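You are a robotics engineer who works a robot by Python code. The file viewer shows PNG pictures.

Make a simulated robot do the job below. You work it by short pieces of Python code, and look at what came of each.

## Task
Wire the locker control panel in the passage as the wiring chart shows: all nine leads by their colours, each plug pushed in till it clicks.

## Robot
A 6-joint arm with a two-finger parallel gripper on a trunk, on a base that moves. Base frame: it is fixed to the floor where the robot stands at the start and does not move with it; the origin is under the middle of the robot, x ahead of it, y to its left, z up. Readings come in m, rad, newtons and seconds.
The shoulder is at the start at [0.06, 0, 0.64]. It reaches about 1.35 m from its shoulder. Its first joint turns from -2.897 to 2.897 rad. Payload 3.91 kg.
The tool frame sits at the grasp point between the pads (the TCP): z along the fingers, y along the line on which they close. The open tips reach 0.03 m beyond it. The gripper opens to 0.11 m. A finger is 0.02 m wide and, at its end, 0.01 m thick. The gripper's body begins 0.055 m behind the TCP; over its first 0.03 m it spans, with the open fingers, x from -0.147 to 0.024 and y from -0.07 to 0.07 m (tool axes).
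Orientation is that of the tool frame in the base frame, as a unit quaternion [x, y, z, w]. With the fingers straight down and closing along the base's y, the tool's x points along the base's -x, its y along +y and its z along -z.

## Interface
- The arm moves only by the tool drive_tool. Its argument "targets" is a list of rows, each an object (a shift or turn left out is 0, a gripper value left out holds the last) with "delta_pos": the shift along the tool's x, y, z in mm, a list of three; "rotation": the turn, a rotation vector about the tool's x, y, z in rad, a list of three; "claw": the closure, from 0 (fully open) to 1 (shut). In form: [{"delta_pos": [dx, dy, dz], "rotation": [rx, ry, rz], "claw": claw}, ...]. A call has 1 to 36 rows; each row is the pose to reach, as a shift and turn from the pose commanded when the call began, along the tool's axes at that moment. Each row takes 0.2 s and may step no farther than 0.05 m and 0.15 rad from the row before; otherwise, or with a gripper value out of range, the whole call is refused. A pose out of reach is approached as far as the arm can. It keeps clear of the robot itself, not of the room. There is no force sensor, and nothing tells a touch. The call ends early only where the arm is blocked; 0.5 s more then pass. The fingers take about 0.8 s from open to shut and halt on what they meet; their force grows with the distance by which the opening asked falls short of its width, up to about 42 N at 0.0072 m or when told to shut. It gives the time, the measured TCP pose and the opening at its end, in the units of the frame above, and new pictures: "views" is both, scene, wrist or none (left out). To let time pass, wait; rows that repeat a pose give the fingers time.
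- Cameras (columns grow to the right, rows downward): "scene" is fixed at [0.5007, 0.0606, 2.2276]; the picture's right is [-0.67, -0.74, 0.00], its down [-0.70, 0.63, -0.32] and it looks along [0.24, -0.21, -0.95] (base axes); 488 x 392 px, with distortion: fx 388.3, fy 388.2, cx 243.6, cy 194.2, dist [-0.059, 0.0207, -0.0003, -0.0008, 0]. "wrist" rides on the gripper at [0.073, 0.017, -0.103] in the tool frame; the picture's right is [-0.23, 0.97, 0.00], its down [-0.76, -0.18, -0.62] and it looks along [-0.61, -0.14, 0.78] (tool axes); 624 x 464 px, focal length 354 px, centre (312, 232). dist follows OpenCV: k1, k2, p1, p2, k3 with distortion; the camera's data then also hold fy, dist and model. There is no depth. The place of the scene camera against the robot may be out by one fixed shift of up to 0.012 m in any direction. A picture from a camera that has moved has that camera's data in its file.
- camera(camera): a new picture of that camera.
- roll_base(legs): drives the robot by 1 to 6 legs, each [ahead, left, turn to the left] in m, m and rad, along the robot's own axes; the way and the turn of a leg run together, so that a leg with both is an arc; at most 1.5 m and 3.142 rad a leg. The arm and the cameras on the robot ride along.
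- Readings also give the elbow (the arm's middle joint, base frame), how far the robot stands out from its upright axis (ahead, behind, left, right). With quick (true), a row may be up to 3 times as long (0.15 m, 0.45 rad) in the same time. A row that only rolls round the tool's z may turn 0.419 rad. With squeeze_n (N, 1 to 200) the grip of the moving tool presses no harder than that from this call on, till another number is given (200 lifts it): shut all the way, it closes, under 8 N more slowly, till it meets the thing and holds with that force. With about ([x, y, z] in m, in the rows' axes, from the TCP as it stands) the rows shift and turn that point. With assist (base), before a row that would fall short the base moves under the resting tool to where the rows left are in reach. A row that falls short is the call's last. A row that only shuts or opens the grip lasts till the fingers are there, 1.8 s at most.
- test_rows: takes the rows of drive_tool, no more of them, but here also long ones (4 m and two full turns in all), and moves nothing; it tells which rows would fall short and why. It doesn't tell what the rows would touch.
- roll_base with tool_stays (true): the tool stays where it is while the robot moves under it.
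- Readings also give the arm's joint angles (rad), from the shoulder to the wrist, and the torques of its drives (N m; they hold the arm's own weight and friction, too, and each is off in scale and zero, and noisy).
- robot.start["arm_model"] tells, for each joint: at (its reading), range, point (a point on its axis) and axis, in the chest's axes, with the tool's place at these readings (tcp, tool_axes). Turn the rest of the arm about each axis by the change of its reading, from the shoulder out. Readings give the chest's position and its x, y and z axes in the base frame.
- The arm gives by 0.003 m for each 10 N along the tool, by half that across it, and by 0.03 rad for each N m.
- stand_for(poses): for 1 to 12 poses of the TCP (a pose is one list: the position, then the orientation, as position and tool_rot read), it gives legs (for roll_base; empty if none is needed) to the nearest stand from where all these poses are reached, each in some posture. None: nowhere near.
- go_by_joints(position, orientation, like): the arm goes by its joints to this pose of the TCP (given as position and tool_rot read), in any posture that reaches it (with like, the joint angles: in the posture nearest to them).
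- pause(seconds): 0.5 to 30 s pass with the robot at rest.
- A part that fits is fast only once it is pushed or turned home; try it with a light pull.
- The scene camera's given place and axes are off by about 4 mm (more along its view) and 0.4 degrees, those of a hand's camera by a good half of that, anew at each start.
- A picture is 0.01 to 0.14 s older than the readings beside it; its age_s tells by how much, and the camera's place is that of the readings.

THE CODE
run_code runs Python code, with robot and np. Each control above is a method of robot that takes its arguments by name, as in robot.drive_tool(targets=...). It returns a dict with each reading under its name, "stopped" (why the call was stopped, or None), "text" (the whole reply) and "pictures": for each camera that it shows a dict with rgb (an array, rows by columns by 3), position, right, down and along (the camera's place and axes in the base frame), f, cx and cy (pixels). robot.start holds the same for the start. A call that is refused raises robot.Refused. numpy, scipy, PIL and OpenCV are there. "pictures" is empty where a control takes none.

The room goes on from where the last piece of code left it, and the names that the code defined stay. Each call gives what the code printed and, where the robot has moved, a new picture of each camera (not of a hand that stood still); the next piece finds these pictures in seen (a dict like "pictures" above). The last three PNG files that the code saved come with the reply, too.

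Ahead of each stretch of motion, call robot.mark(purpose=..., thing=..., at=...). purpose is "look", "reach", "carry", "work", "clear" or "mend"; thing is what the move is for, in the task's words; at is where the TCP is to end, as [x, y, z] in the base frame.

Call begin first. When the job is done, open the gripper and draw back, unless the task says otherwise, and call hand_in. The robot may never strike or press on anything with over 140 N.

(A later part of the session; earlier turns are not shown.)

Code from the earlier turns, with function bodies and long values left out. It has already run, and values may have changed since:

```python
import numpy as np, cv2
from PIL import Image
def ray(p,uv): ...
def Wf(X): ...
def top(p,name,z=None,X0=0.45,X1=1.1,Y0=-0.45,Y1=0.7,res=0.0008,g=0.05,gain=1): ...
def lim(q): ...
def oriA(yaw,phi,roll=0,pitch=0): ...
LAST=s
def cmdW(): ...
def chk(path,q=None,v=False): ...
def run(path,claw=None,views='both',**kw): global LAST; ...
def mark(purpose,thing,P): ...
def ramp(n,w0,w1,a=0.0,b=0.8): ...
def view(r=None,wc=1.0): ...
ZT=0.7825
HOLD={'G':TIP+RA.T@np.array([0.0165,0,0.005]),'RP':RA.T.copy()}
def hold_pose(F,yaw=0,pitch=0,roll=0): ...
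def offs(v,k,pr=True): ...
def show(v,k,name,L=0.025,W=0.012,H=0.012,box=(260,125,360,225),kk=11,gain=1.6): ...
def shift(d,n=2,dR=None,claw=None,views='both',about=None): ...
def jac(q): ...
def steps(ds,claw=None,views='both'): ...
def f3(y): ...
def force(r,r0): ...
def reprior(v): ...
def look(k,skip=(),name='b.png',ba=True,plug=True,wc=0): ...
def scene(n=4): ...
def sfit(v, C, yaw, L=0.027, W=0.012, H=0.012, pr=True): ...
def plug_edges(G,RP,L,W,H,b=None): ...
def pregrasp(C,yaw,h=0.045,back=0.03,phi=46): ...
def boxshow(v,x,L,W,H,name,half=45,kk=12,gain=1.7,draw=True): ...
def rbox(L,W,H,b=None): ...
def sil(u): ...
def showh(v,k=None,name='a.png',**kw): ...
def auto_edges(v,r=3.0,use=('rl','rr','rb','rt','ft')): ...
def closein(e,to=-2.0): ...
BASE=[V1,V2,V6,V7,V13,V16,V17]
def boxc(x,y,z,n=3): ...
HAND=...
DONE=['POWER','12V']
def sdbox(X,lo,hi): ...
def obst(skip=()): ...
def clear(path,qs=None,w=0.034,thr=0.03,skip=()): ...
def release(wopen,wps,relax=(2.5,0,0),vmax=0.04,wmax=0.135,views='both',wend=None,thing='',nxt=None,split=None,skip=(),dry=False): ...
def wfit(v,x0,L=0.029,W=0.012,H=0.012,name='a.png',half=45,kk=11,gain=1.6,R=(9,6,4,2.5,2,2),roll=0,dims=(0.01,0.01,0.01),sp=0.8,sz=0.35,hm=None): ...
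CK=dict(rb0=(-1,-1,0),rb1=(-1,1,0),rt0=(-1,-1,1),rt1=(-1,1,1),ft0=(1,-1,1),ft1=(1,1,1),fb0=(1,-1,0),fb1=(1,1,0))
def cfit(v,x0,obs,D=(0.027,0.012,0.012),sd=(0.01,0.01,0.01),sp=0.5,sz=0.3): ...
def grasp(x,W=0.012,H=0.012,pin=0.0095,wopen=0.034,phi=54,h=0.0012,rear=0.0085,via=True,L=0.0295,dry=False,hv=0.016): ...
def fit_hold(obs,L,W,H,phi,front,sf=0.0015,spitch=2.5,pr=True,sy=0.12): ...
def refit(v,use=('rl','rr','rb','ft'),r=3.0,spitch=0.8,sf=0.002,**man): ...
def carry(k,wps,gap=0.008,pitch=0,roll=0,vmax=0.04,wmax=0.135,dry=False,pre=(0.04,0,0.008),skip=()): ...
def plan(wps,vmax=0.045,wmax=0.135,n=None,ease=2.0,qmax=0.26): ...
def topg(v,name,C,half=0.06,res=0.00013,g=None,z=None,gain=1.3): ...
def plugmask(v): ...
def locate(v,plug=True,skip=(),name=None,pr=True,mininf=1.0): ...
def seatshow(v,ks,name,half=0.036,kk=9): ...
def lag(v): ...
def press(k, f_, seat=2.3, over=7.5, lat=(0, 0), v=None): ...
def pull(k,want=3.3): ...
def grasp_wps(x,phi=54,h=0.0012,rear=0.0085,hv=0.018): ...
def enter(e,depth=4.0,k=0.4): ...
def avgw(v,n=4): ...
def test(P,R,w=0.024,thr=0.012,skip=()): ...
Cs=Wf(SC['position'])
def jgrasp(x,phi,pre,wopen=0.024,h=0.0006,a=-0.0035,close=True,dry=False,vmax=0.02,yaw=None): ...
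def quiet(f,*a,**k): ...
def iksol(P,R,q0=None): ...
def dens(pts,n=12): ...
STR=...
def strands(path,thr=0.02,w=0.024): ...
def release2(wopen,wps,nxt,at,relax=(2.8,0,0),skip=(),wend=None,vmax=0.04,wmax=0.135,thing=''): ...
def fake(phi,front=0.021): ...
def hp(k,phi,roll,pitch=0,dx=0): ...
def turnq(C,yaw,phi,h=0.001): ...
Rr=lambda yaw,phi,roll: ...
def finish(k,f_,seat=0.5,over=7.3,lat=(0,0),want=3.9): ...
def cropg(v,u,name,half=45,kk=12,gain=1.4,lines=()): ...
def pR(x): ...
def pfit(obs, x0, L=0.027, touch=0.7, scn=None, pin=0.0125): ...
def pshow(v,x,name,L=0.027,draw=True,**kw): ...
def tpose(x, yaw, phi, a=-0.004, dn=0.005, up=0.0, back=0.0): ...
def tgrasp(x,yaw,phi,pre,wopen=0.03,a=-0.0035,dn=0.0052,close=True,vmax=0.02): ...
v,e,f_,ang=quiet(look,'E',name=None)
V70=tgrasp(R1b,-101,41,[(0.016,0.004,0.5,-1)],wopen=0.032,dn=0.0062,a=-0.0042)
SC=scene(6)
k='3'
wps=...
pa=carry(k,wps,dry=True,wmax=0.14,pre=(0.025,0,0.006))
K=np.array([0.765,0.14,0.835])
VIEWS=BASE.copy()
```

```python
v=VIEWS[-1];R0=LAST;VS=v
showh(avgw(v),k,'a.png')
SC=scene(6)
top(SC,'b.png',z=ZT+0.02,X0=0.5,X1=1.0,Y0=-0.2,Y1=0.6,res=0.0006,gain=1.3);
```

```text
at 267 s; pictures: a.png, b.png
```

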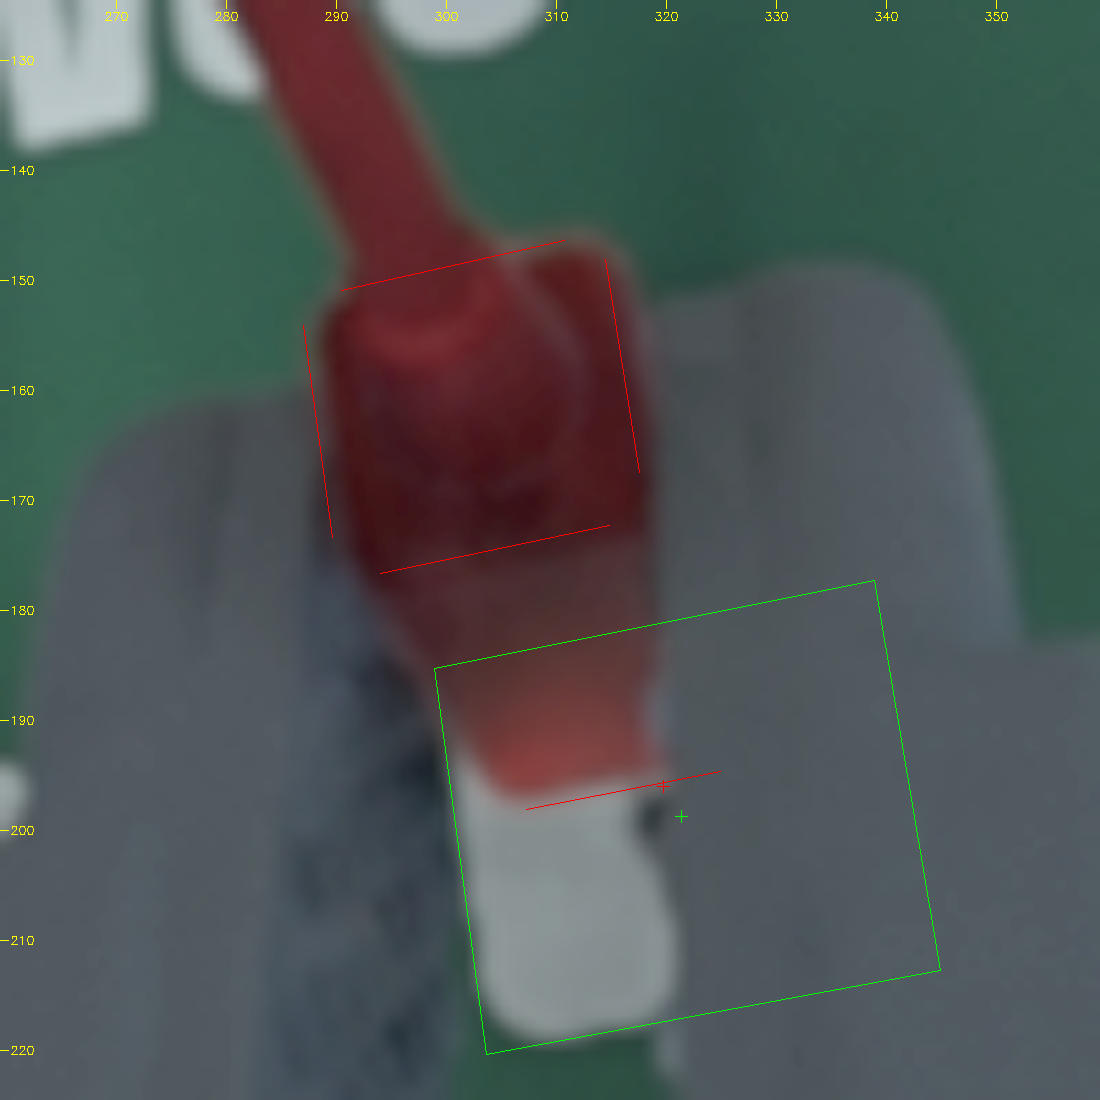

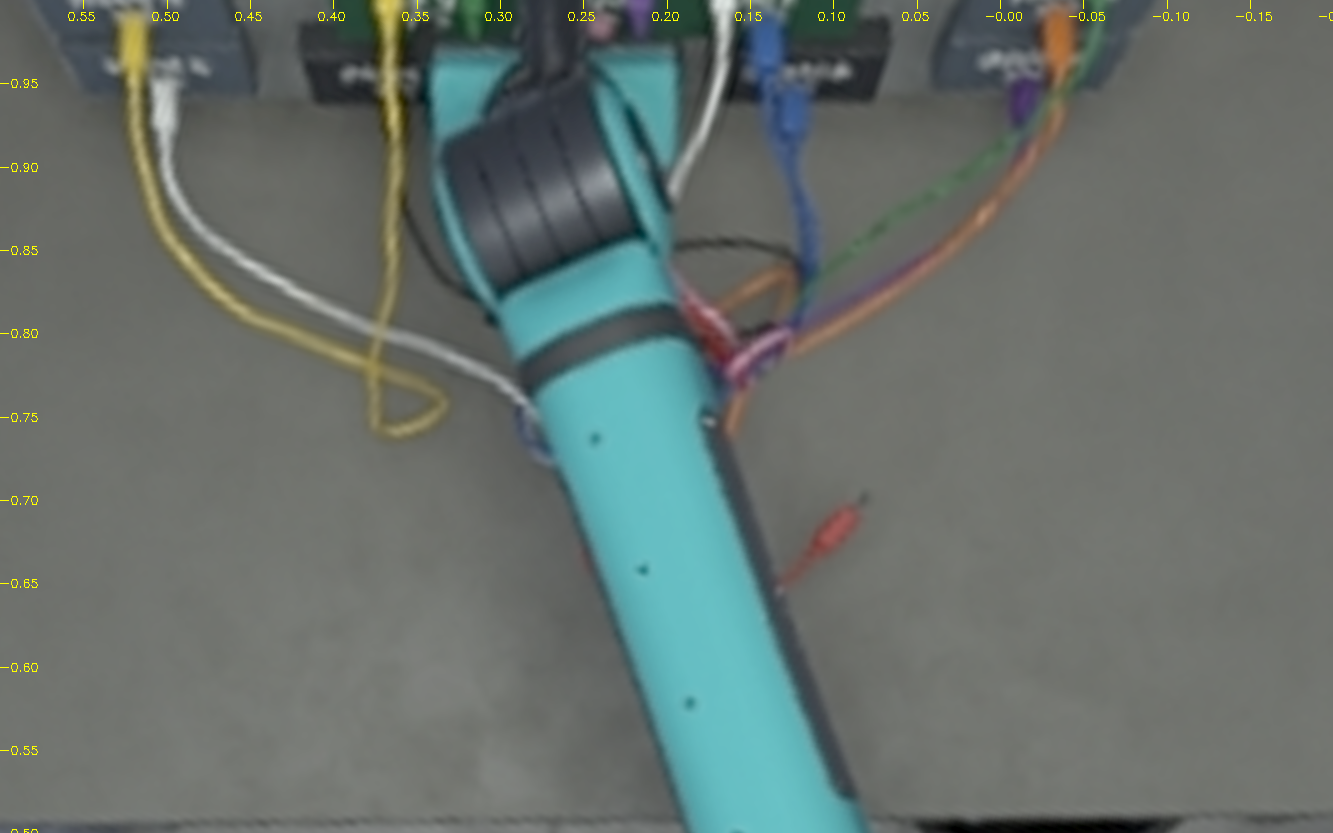

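```python
e,f_,ang=offs(v,k)
mark('work','red lead plug into socket 3',cmdW()[0]+[0.03,0,0])
enter(e,8.0)
v,e,f_,ang=look(k,name=None);print('F',np.round(force(LAST,R0),1))
showh(avgw(v),k,'a.png')
```

```text
3 tip mm [-10.7    0.58   2.26] front mm [-24.7    0.61   2.28] yaw,pitch,roll [-0.1   0.07 -0.21] pose-cmd [-2.22  0.54  1.77]
cmd [18.7  -0.46 -1.26]
t 268.9 P [0.89   0.2668 1.0621] err mm [-2.2326  1.7979  2.1402] rot err deg [-0.2973  0.2229 -0.1715] w 0.011
1 tpl [ 0.8 -0.3] inf 6 bad 0.03; 2 tpl [ 0.7 -0.1] inf 8 bad 0.06; 5 tpl [ 0.4 -0.1] inf 24 bad 0.07; 6 det [ 0.4 -0.1]; 12V tpl [ 0.7 -0.4] inf 20 bad 0.11; SCAN tpl [ 0.4 -0.3] inf 25 bad 0.15; NET tpl [ 0.3 -0.2] inf 26 bad 0.03; ROUTER tpl [ 0.3 -0.6] inf 19 bad 0.10
layout [ 927.2  244.7 1062.6 1036.6  959.6  855.6    6.4    0.4] sd [0.7 0.2 0.3 0.3 0.3 0.3 1.2 0.3]
mount [ 0.97  1.59  1.22  0.02 -0.08  0.17  0.92] [0.34 0.24 0.59 0.05 0.03 0.05 0.21] chi2 88 233
[ 0.33 -0.56 -0.01  0.01 -0.01 -0.03] {'1': (-0.0, 0.2), '2': (-0.1, -0.2), '5': (0.0, -0.0), '6': (-0.1, 0.0), '12V': (0.0, -0.0), 'SCAN': (0.1, -0.0), 'NET': (0.0, -0.0), 'ROUTER': (-0.1, 0.1)}
tau [1.92, -35.66, -0.08, -21.04, -0.3, -2.56, -0.02]
3 tip mm [7.71 0.34 1.06] front mm [-6.29  0.39  1.11] yaw,pitch,roll [-0.23  0.23 -0.25] pose-cmd [-2.5   0.92  1.95]
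F [-6.2 -1.7  0.5]
at 269 s; pictures: scene, wrist, a.png
```

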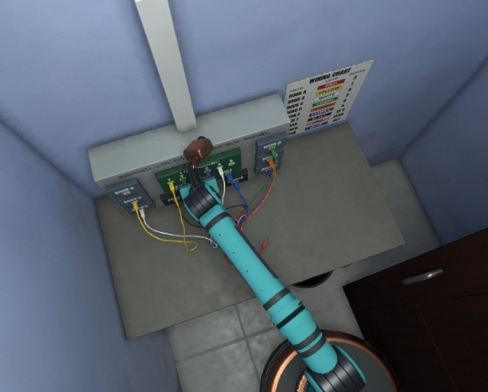

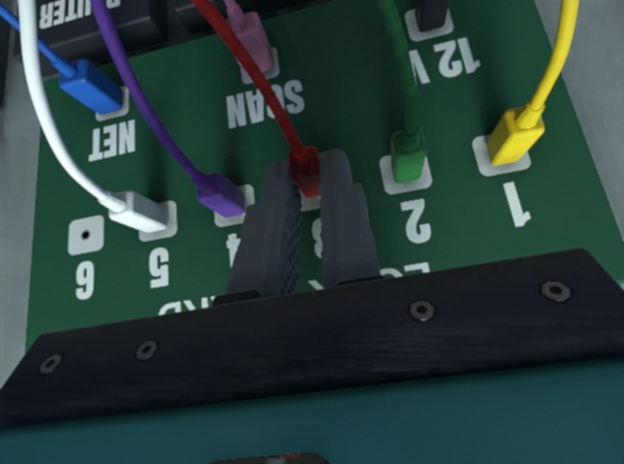

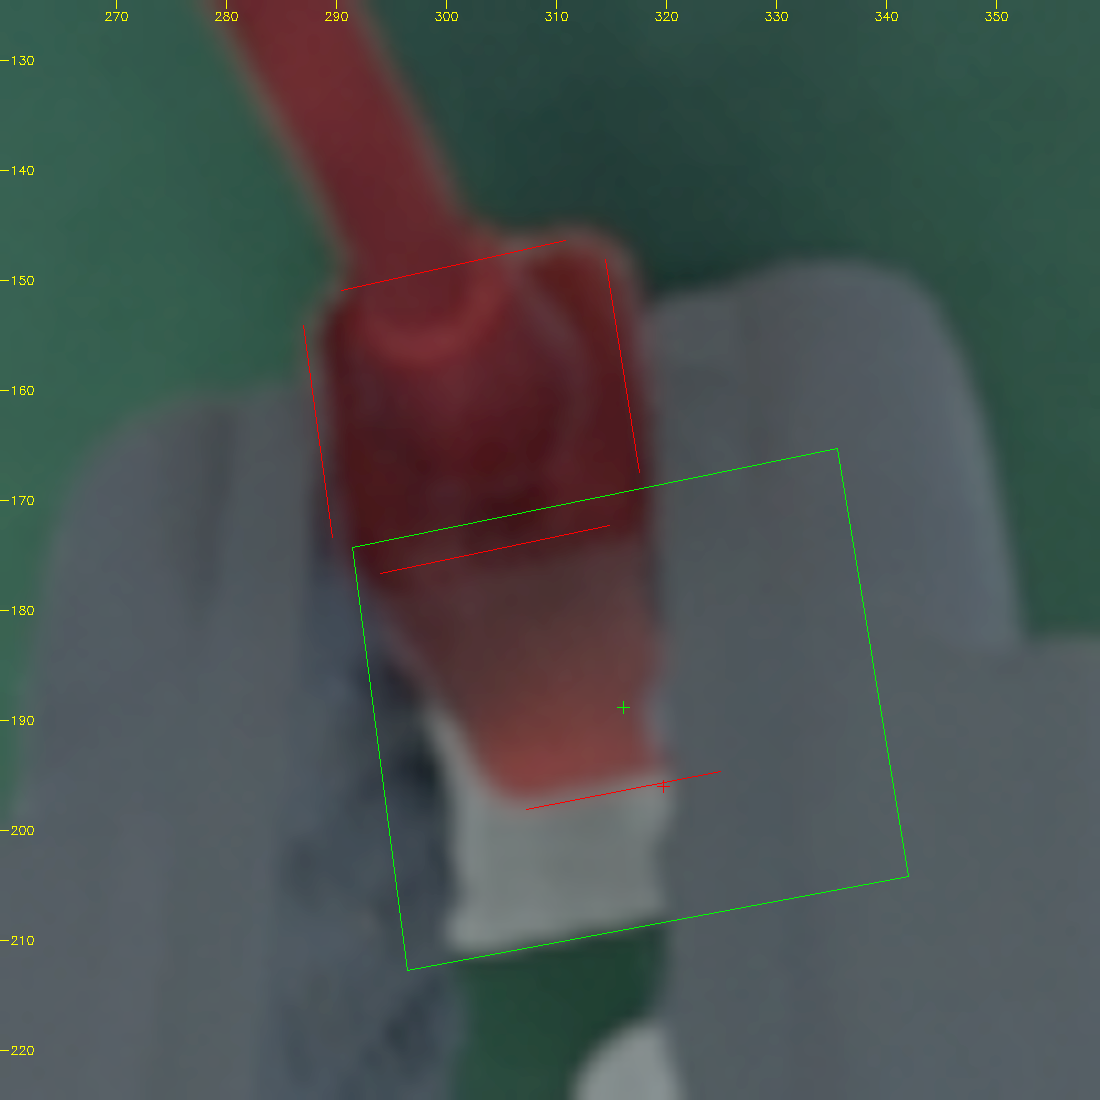

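```python
finish(k,f_,seat=0.6)
```

```text
3 tip mm [13.3  0.3  0.8] front mm [-0.7   0.38  1.08] yaw,pitch,roll [-0.3   1.15 -0.41] pose-cmd [-9.05  0.96  2.43]
press F [-29.2  -4.7  -3.1]
3 tip mm [12.69  0.27  0.91] front mm [-1.31  0.28  0.7 ] yaw,pitch,roll [-0.05 -0.87 -0.08] pose-cmd [2.89 0.68 0.97]
pull F [11.5  2.2  3.3] moved on pull mm -0.61
at 274 s; pictures: scene, wrist, a.png
```

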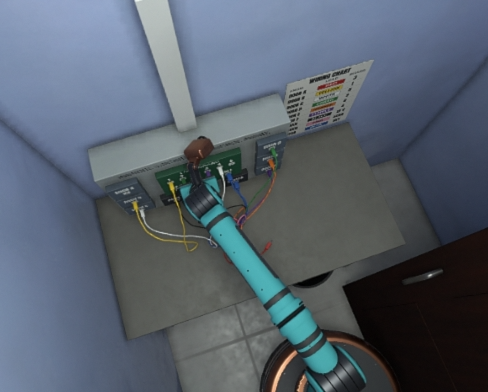

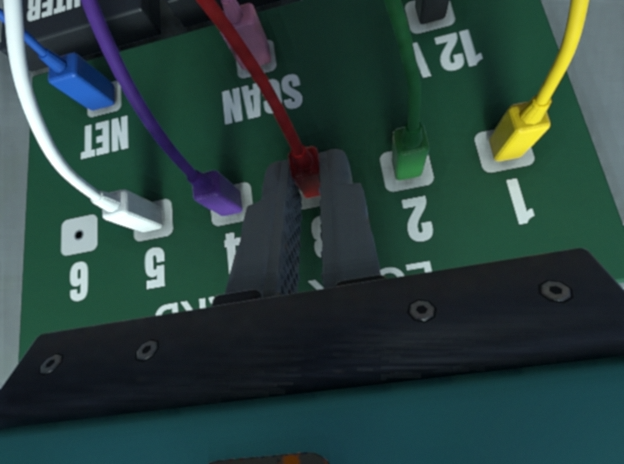

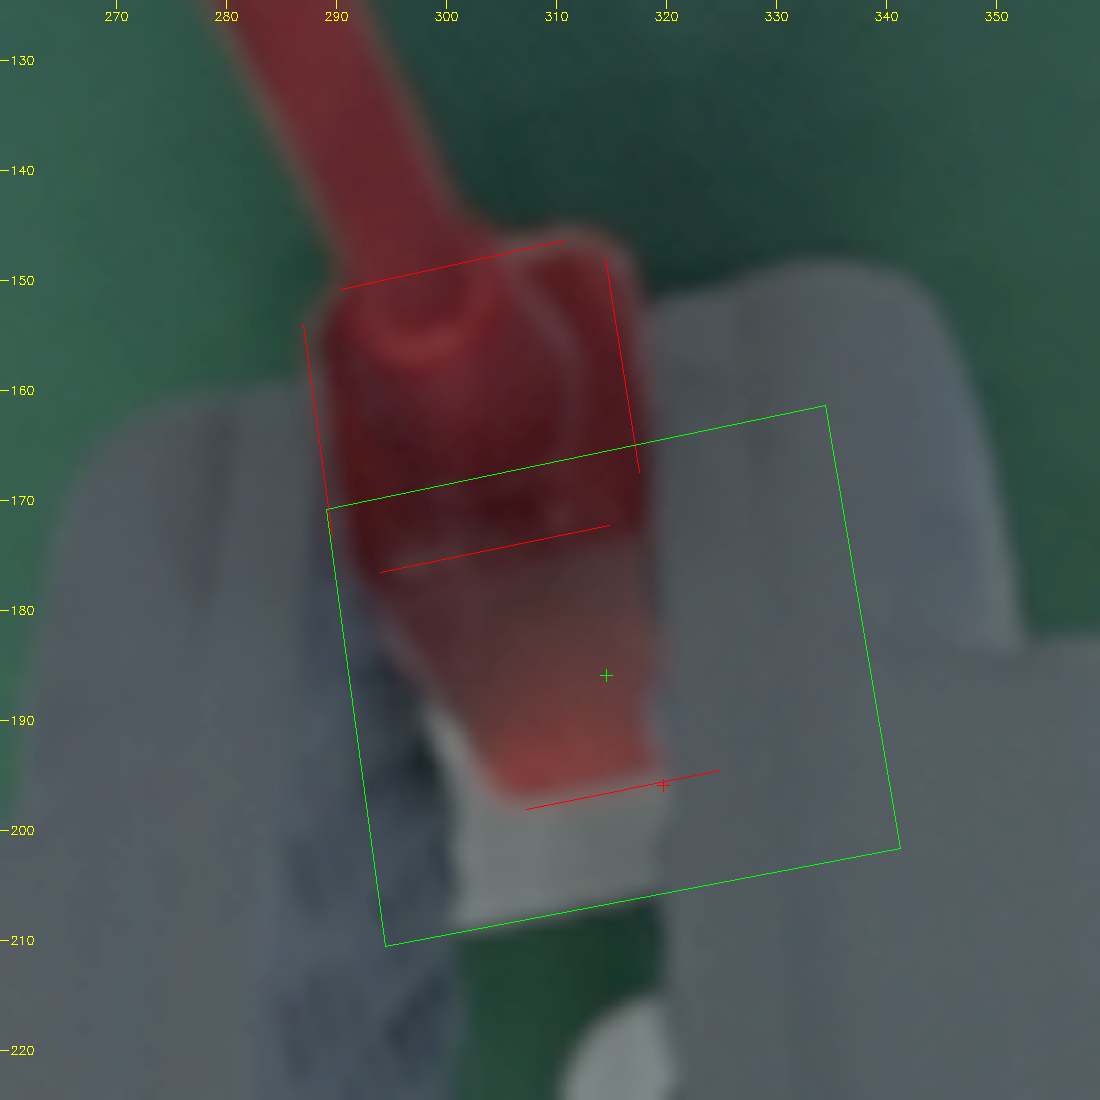

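```python
DONE.append('3')
STR['red3']=dens([(0.885,0.266,1.036),(0.83,0.245,0.985),(0.78,0.16,0.87)])
P,R=cmdW()
wps=[(P+[-0.035,0,0.02],R),(np.array([0.775,0.21,1.11]),oriA(22,33)),(np.array([0.68,0.07,0.985]),oriA(90,20))]
pa=release(0.024,wps,relax=(3.4,0,0),skip=[k],dry=True,wmax=0.14);strands(pa,0.04)
print(HAND.keys(), {k_:(np.round(a.min(0),3),np.round(a.max(0),3)) for k_,a in HAND.items()})
```

```text
rows 17 min margin 0.590 max dq 0.22 end [ 0.4508  0.0542  0.      1.6948  0.3531  1.4172 -1.6694]
clear [(6.0, 'fingers', 'board', 0), (7.7, 'gopro', 'box', 0), (10.4, 'fingers', 'plug 4', 2), (11.6, 'fingers', 'plug 2', 0)]
strands [(9, 'fingers', 'red3', 2), (15, 'fingers', 'green2', 3), (17, 'fingers', 'purple4', 0)]
dict_keys(['gopro', 'bracket', 'body', 'cam', 'neck', 'wrist']) {'gopro': (array([-0.15 , -0.073, -0.141]), array([-0.098,  0.007, -0.053])), 'bracket': (array([-0.1  , -0.03 , -0.145]), array([-0.02 ,  0.015, -0.115])), 'body': (array([-0.033, -0.07 , -0.105]), array([ 0.024,  0.07 , -0.055])), 'cam': (array([ 0.064,  0.003, -0.132]), array([ 0.095,  0.035, -0.096])), 'neck': (array([-0.038, -0.038, -0.17 ]), array([ 0.038,  0.038, -0.11 ])), 'wrist': (array([-0.059, -0.055, -0.263]), array([ 0.059,  0.06 , -0.148]))}
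at 274 s; pictures: none, as the robot has not moved
```

```python
release2(0.024,wps,'orange lead free plug',wps[-1][0],relax=(3.4,0,0),skip=[k],wmax=0.14)
V71=view();SC=scene(6)
top(SC,'a.png',z=ZT+0.01,X0=0.5,X1=1.0,Y0=-0.15,Y1=0.6,res=0.0006,gain=1.3)
Image.fromarray(V71['rgb']).resize((1248,928),Image.LANCZOS).save('b.png')
```

```text
rows 17 min margin 0.590 max dq 0.22 end [ 0.4508  0.0542  0.      1.6948  0.3531  1.4172 -1.6694]
clear [(6.0, 'fingers', 'board', 0), (7.7, 'gopro', 'box', 0), (10.4, 'fingers', 'plug 4', 2), (11.6, 'fingers', 'plug 2', 0)]
strands [(9, 'fingers', 'red3', 2), (15, 'fingers', 'green2', 3), (17, 'fingers', 'purple4', 0)]
t 278.2 P [0.6783 0.0718 0.985 ] err mm [-1.6915  1.7975  0.    ] rot err deg [ 0.2588 -0.1987  0.0556] w 0.0234
at 278 s; pictures: scene, wrist, a.png, b.png
```

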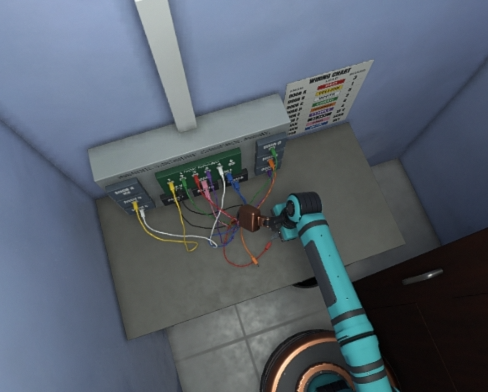

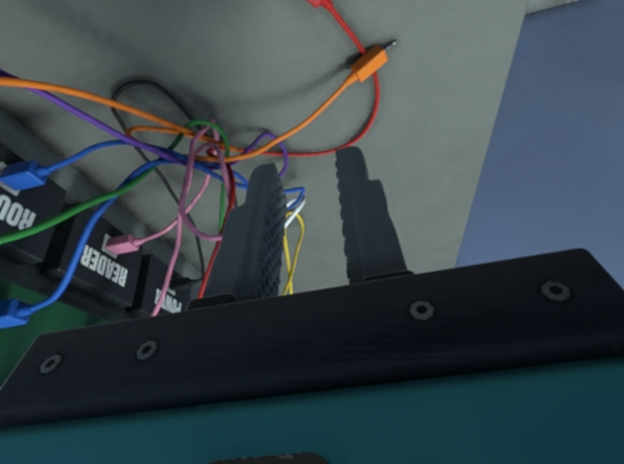

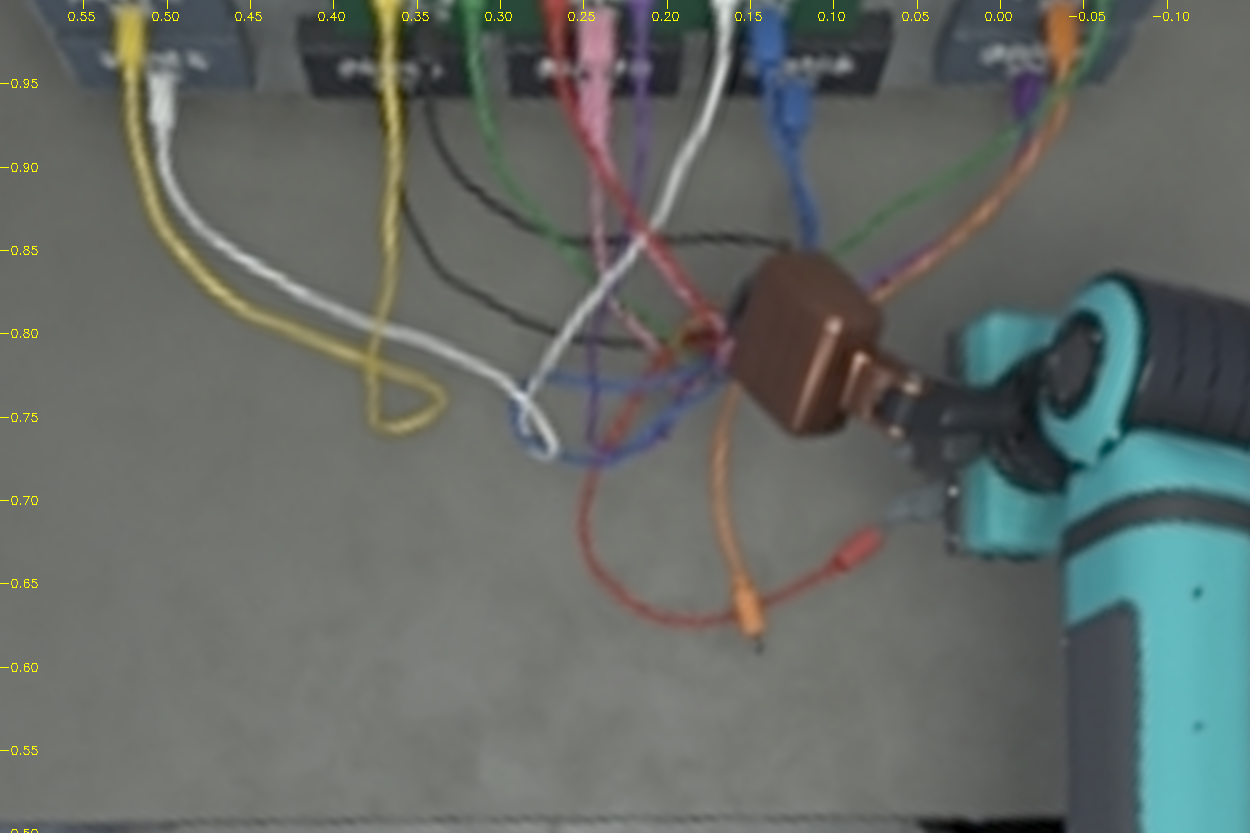

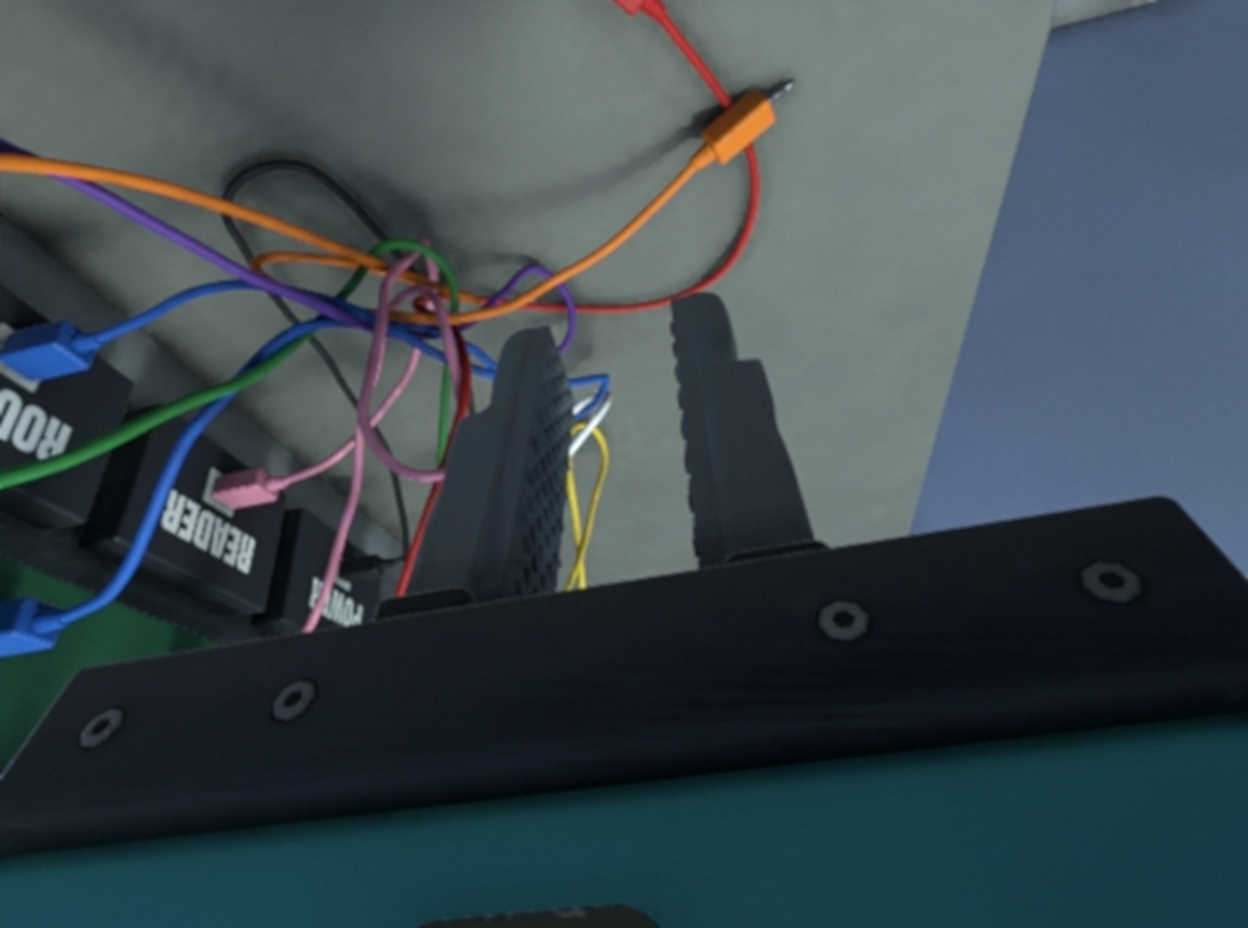

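```python
print(CK)
V71=avgw(V71);SC71=SC
cropg(V71,(372,62),'a.png',half=35,kk=14,gain=1.2)
cropg(V71,(200,160),'b.png',half=100,kk=6,gain=1.4)
so=sfit(SC,(0.637,0.151),195,W=0.011,H=0.011);print(so)
sr=sfit(SC,(0.67,0.085),-58,W=0.011,H=0.011);print(sr)
```

```text
{'rb0': (-1, -1, 0), 'rb1': (-1, 1, 0), 'rt0': (-1, -1, 1), 'rt1': (-1, 1, 1), 'ft0': (1, -1, 1), 'ft1': (1, 1, 1), 'fb0': (1, -1, 0), 'fb1': (1, 1, 0)}
scene fit [  0.635    0.1509 195.5044]
[  0.635    0.1509 195.5044]
scene fit [  0.6711   0.0858 -52.0547]
[  0.6711   0.0858 -52.0547]
at 278 s; pictures: a.png, b.png
```

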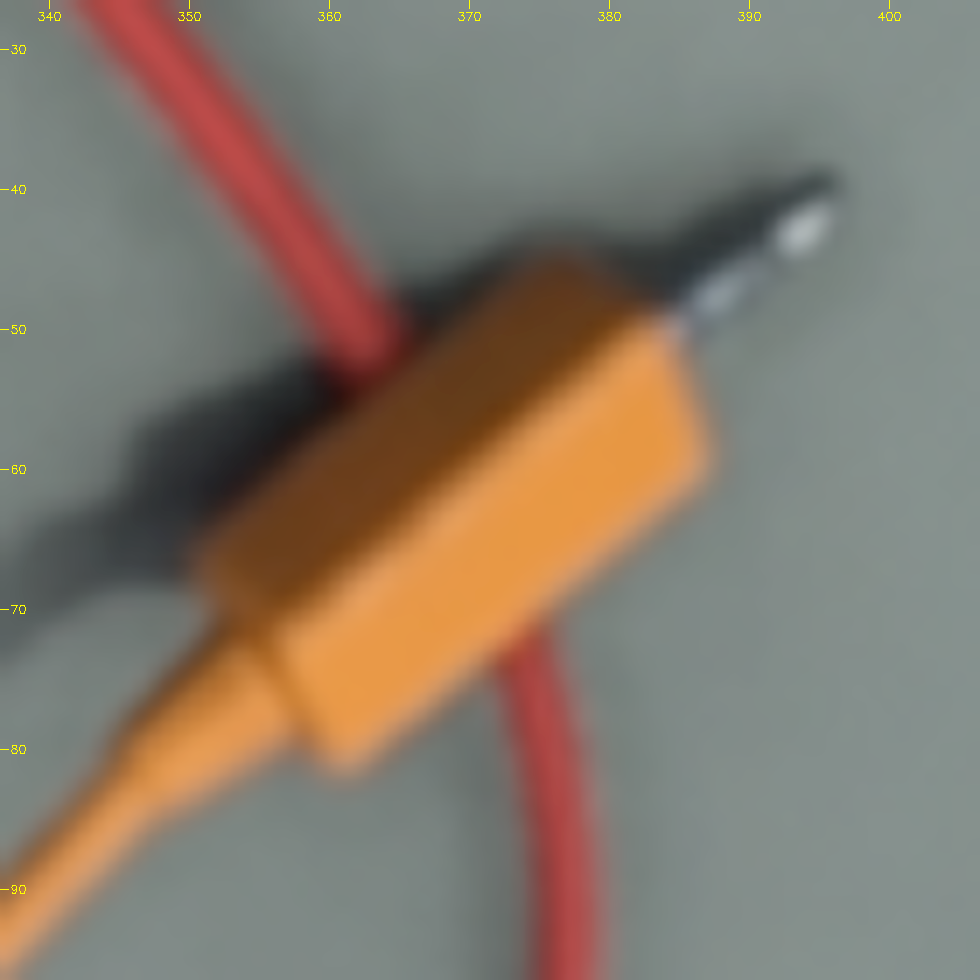

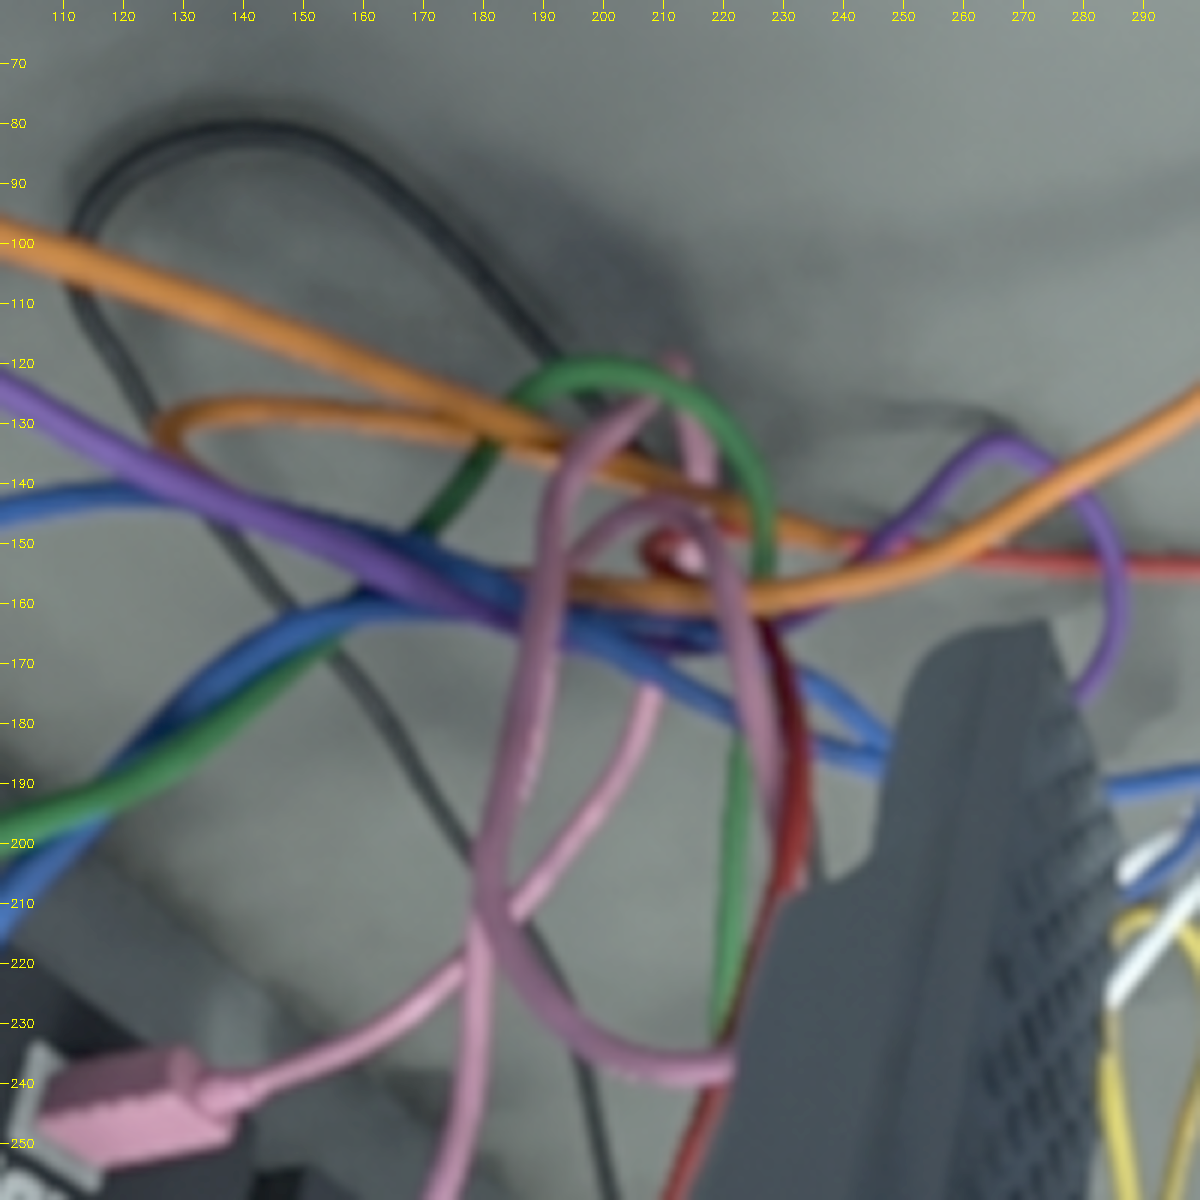

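```python
xo=pfit([(V71,{'rb1':(349.5,66.2),'fb1':(376.5,43.4),'ft1':(383.3,49.4),'rt1':(355.2,72),'rt0':(360.6,82.7),'ft0':(387.8,59.8),'pin':(396.2,40.3)})],[0.637,0.151,0.793,195,12,0],scn=so)
pshow(V71,xo,'a.png',half=35,kk=14,gain=1.2)
for yaw in(195,185,175,170,165):
    for phi in(38,):
        P,R=tpose(xo,yaw,phi)
        s=iksol(P,R);print(yaw,phi,np.round(P,3),[ (np.round(q,2).tolist(),round(lim(q),2)) for q in s], 'cam',np.round(P+R@[0.073,0.017,-0.103],3))
print(robot.start['arm_model'])
```

```text
pfit [633.5 150.2 792.1 198.5  18.2   2.4] sd [0.3 0.8 1.1 1.6 2.  2.7] low 0.0 chi2 2.5
195 38 [0.639 0.152 0.82 ] [] cam [0.744 0.162 0.892]
185 38 [0.64  0.151 0.82 ] [] cam [0.744 0.143 0.892]
175 38 [0.64 0.15 0.82] [([0.23, 0.18, 0.0, 1.85, 0.09, 1.45, -2.9], 0.1)] cam [0.741 0.124 0.892]
170 38 [0.639 0.149 0.82 ] [([0.24, 0.18, 0.0, 1.85, 0.12, 1.44, -2.83], 0.17)] cam [0.739 0.114 0.892]
165 38 [0.639 0.149 0.82 ] [([0.25, 0.18, 0.0, 1.86, 0.14, 1.43, -2.76], 0.24)] cam [0.735 0.105 0.892]
{'at': [-0.40474, -0.05829, 0.0, 1.76558, -0.0007, 1.43292, 0.40492], 'range': [[-2.86234, 2.86234], [-1.46608, 2.05949], [0.0, 0.0], [0.03491, 2.56563], [-2.86234, 2.86234], [-2.00713, 2.00713], [-3.00197, 3.00197]], 'point': [[-0.0013, -0.0003, -0.1493], [-0.0017, -0.0005, 0.0007], [-0.0117, -0.0047, 0.1782], [0.0074, 0.0037, 0.5952], [0.1726, 0.0745, 0.6177], [0.5116, 0.2197, 0.5681], [0.5119, 0.2197, 0.4981]], 'axis': [[0.0026, 0.0007, -1.0], [-0.3938, 0.9192, -0.0004], [0.0, 0.0, 0.0], [-0.3938, 0.9192, -0.0004], [0.911, 0.3903, -0.1333], [-0.3939, 0.9191, -0.001], [0.0043, 0.0007, -1.0]], 'slides': [False, False, False, False, False, False, False], 'tcp': [0.5125, 0.2198, 0.3631], 'tool_axes': [[-1.0, 0.0001, -0.0043], [0.0001, 1.0, 0.0007], [0.0043, 0.0007, -1.0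]]}
at 278 s; pictures: a.png
```

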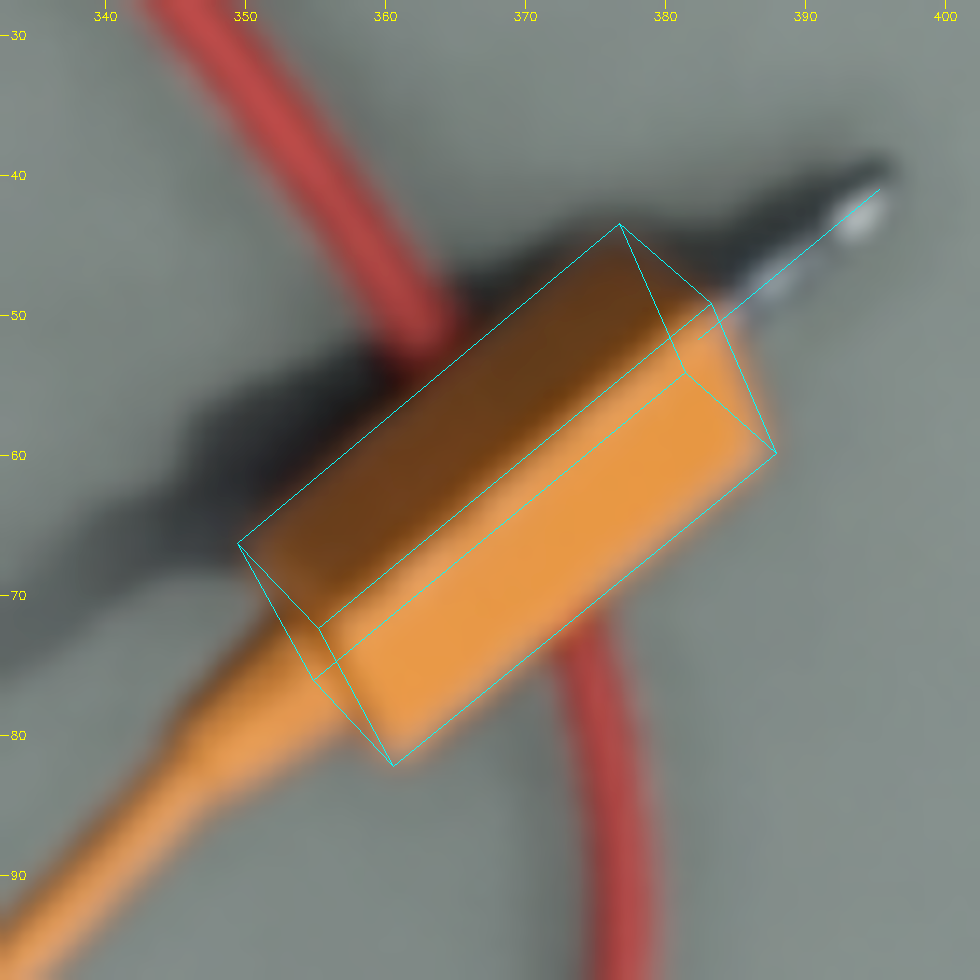

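```python
def along(v,uv,ds=(0.18,0.21,0.24,0.27,0.30),z=ZT+0.02):
    d=ray(v,uv)
    for t in ds:
        X=Wf(v['position']+t*d);Q=Cs+(X-Cs)*(Cs[2]-z)/(Cs[2]-X[2]);print('  ',t,np.round(X,3),'ortho',np.round(Q[:2],3))
for nm,uv in dict(pinkbot=(212,238),pinkx=(181,210),pinktop=(211,143),pink2=(228,190),orange=(220,159),orange2=(280,138),green=(201,121),orangeE=(150,115),oloop=(127,132),red=(231,190),redk=(210,152)).items():
    print(nm);along(V71,uv)
```

```text
pinkbot
   0.18 [0.734 0.103 0.964] ortho [0.773 0.083]
   0.21 [0.746 0.126 0.949] ortho [0.782 0.111]
   0.24 [0.759 0.149 0.933] ortho [0.792 0.138]
   0.27 [0.771 0.171 0.918] ortho [0.801 0.164]
   0.3 [0.783 0.194 0.903] ortho [0.81  0.189]
pinkx
   0.18 [0.744 0.09  0.954] ortho [0.782 0.07 ]
   0.21 [0.758 0.11  0.937] ortho [0.792 0.095]
   0.24 [0.772 0.131 0.92 ] ortho [0.803 0.119]
   0.27 [0.786 0.151 0.903] ortho [0.813 0.143]
   0.3 [0.8   0.172 0.886] ortho [0.823 0.166]
pinktop
   0.18 [0.725 0.077 0.928] ortho [0.753 0.059]
   0.21 [0.735 0.095 0.907] ortho [0.759 0.082]
   0.24 [0.746 0.113 0.886] ortho [0.765 0.104]
   0.27 [0.756 0.132 0.865] ortho [0.771 0.126]
   0.3 [0.767 0.15  0.843] ortho [0.777 0.147]
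pink2
   0.18 [0.723 0.094 0.944] ortho [0.755 0.076]
   0.21 [0.733 0.115 0.926] ortho [0.762 0.101]
   0.24 [0.743 0.136 0.907] ortho [0.768 0.126]
   0.27 [0.754 0.157 0.888] ortho [0.774 0.151]
   0.3 [0.764 0.178 0.87 ] ortho [0.78  0.174]
orange
   0.18 [0.723 0.083 0.933] ortho [0.752 0.065]
   0.21 [0.733 0.103 0.913] ortho [0.758 0.089]
   0.24 [0.743 0.122 0.892] ortho [0.764 0.113]
   0.27 [0.754 0.141 0.872] ortho [0.77  0.135]
   0.3 [0.764 0.161 0.851] ortho [0.776 0.157]
orange2
   0.18 [0.693 0.086 0.925] ortho [0.718 0.07 ]
   0.21 [0.698 0.106 0.903] ortho [0.719 0.094]
   0.24 [0.704 0.126 0.881] ortho [0.72  0.118]
   0.27 [0.709 0.146 0.86 ] ortho [0.721 0.141]
   0.3 [0.715 0.166 0.838] ortho [0.722 0.163]
green
   0.18 [0.726 0.068 0.922] ortho [0.753 0.051]
   0.21 [0.737 0.085 0.9  ] ortho [0.759 0.072]
   0.24 [0.747 0.102 0.877] ortho [0.765 0.093]
   0.27 [0.758 0.119 0.855] ortho [0.771 0.114]
   0.3 [0.769 0.136 0.833] ortho [0.777 0.133]
orangeE
   0.18 [0.744 0.057 0.924] ortho [0.774 0.038]
   0.21 [0.758 0.072 0.903] ortho [0.783 0.058]
   0.24 [0.772 0.087 0.881] ortho [0.792 0.077]
   0.27 [0.786 0.102 0.859] ortho [0.801 0.096]
   0.3 [0.8   0.117 0.837] ortho [0.809 0.114]
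oloop
   0.18 [0.754 0.058 0.932] ortho [0.787 0.038]
   0.21 [0.77  0.073 0.911] ortho [0.798 0.057]
   0.24 [0.785 0.088 0.89 ] ortho [0.809 0.077]
   0.27 [0.801 0.103 0.87 ] ortho [0.819 0.095]
   0.3 [0.817 0.118 0.849] ortho [0.83  0.113]
red
   0.18 [0.721 0.094 0.944] ortho [0.753 0.076]
   0.21 [0.731 0.116 0.926] ortho [0.76  0.102]
   0.24 [0.741 0.137 0.907] ortho [0.766 0.127]
   0.27 [0.752 0.158 0.888] ortho [0.772 0.152]
   0.3 [0.762 0.179 0.87 ] ortho [0.778 0.175]
redk
   0.18 [0.726 0.079 0.931] ortho [0.755 0.061]
   0.21 [0.737 0.098 0.911] ortho [0.762 0.085]
   0.24 [0.748 0.117 0.89 ] ortho [0.768 0.107]
   0.27 [0.759 0.135 0.869] ortho [0.775 0.129]
   0.3 [0.769 0.154 0.848] ortho [0.781 0.151]
at 278 s; pictures: none, as the robot has not moved
```

```python
STR['pinkloop']=dens([(0.767,0.15,0.843),(0.754,0.157,0.888),(0.762,0.155,0.928),(0.775,0.135,0.917),(0.77,0.135,0.86)])
STR['red3']=dens([(0.885,0.266,1.036),(0.83,0.245,0.985),(0.754,0.16,0.885),(0.759,0.135,0.869)])
STR['orangeE']=dens([(0.885,0,0.968),(0.802,0.04,0.915),(0.786,0.102,0.859),(0.765,0.15,0.84)])
STR['blueNET']=dens([(0.885,0.14,0.96),(0.82,0.13,0.92),(0.785,0.13,0.87),(0.73,0.25,0.85)])
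pg=tpose(xo,177,39,up=0.042,back=-0.003)
mid=tpose(xo,140,39,up=0.115,back=0.0);mid=(mid[0]+[0.01,-0.03,0],mid[1])
pa=plan([mid,pg],vmax=0.035,wmax=0.2);
pa=plan([mid,pg],vmax=0.035,wmax=0.14);qs=chk(pa);c=clear(pa,qs,w=0.034);strands(pa,0.03,0.034)
pa2=pa+[tpose(xo,177,39,up=u) for u in(0.03,0.02,0.01,0)];strands(pa2,0.03,0.034)
```

```text
rows 13 min margin 0.079 max dq 0.12 end [ 0.2274  0.1621  0.      1.7951  0.0832  1.5388 -2.9232]
clear []
strands [(9, 'cam', 'pinkloop', 12), (29, 'cam', 'red3', 12)]
strands [(2, 'cam', 'pinkloop', 13), (6, 'cam', 'red3', 16), (23, 'cam', 'blueNET', 16), (25, 'body', 'blueR', 16), (25, 'cam', 'greenD', 16), (27, 'cam', 'orangeE', 16), (28, 'cam', 'purpleF', 16), (29, 'body', 'white5', 16)]
at 278 s; pictures: none, as the robot has not moved
```

```python
mark('reach','orange lead free plug',tpose(xo,177,39)[0])
run(pa,ramp(len(pa),0.024,0.034))
V72=avgw(view())
pshow(V72,xo,'a.png',half=40,kk=13,gain=1.2)
pshow(V72,xo,'b.png',half=40,kk=13,gain=1.2,draw=False)
```

```text
t 281.3 P [0.6376 0.1496 0.8589] err mm [ 0.4898 -0.402  -3.3224] rot err deg [ 0.3557 -0.2794  0.0477] w 0.0338
at 281 s; pictures: scene, wrist, a.png, b.png
```

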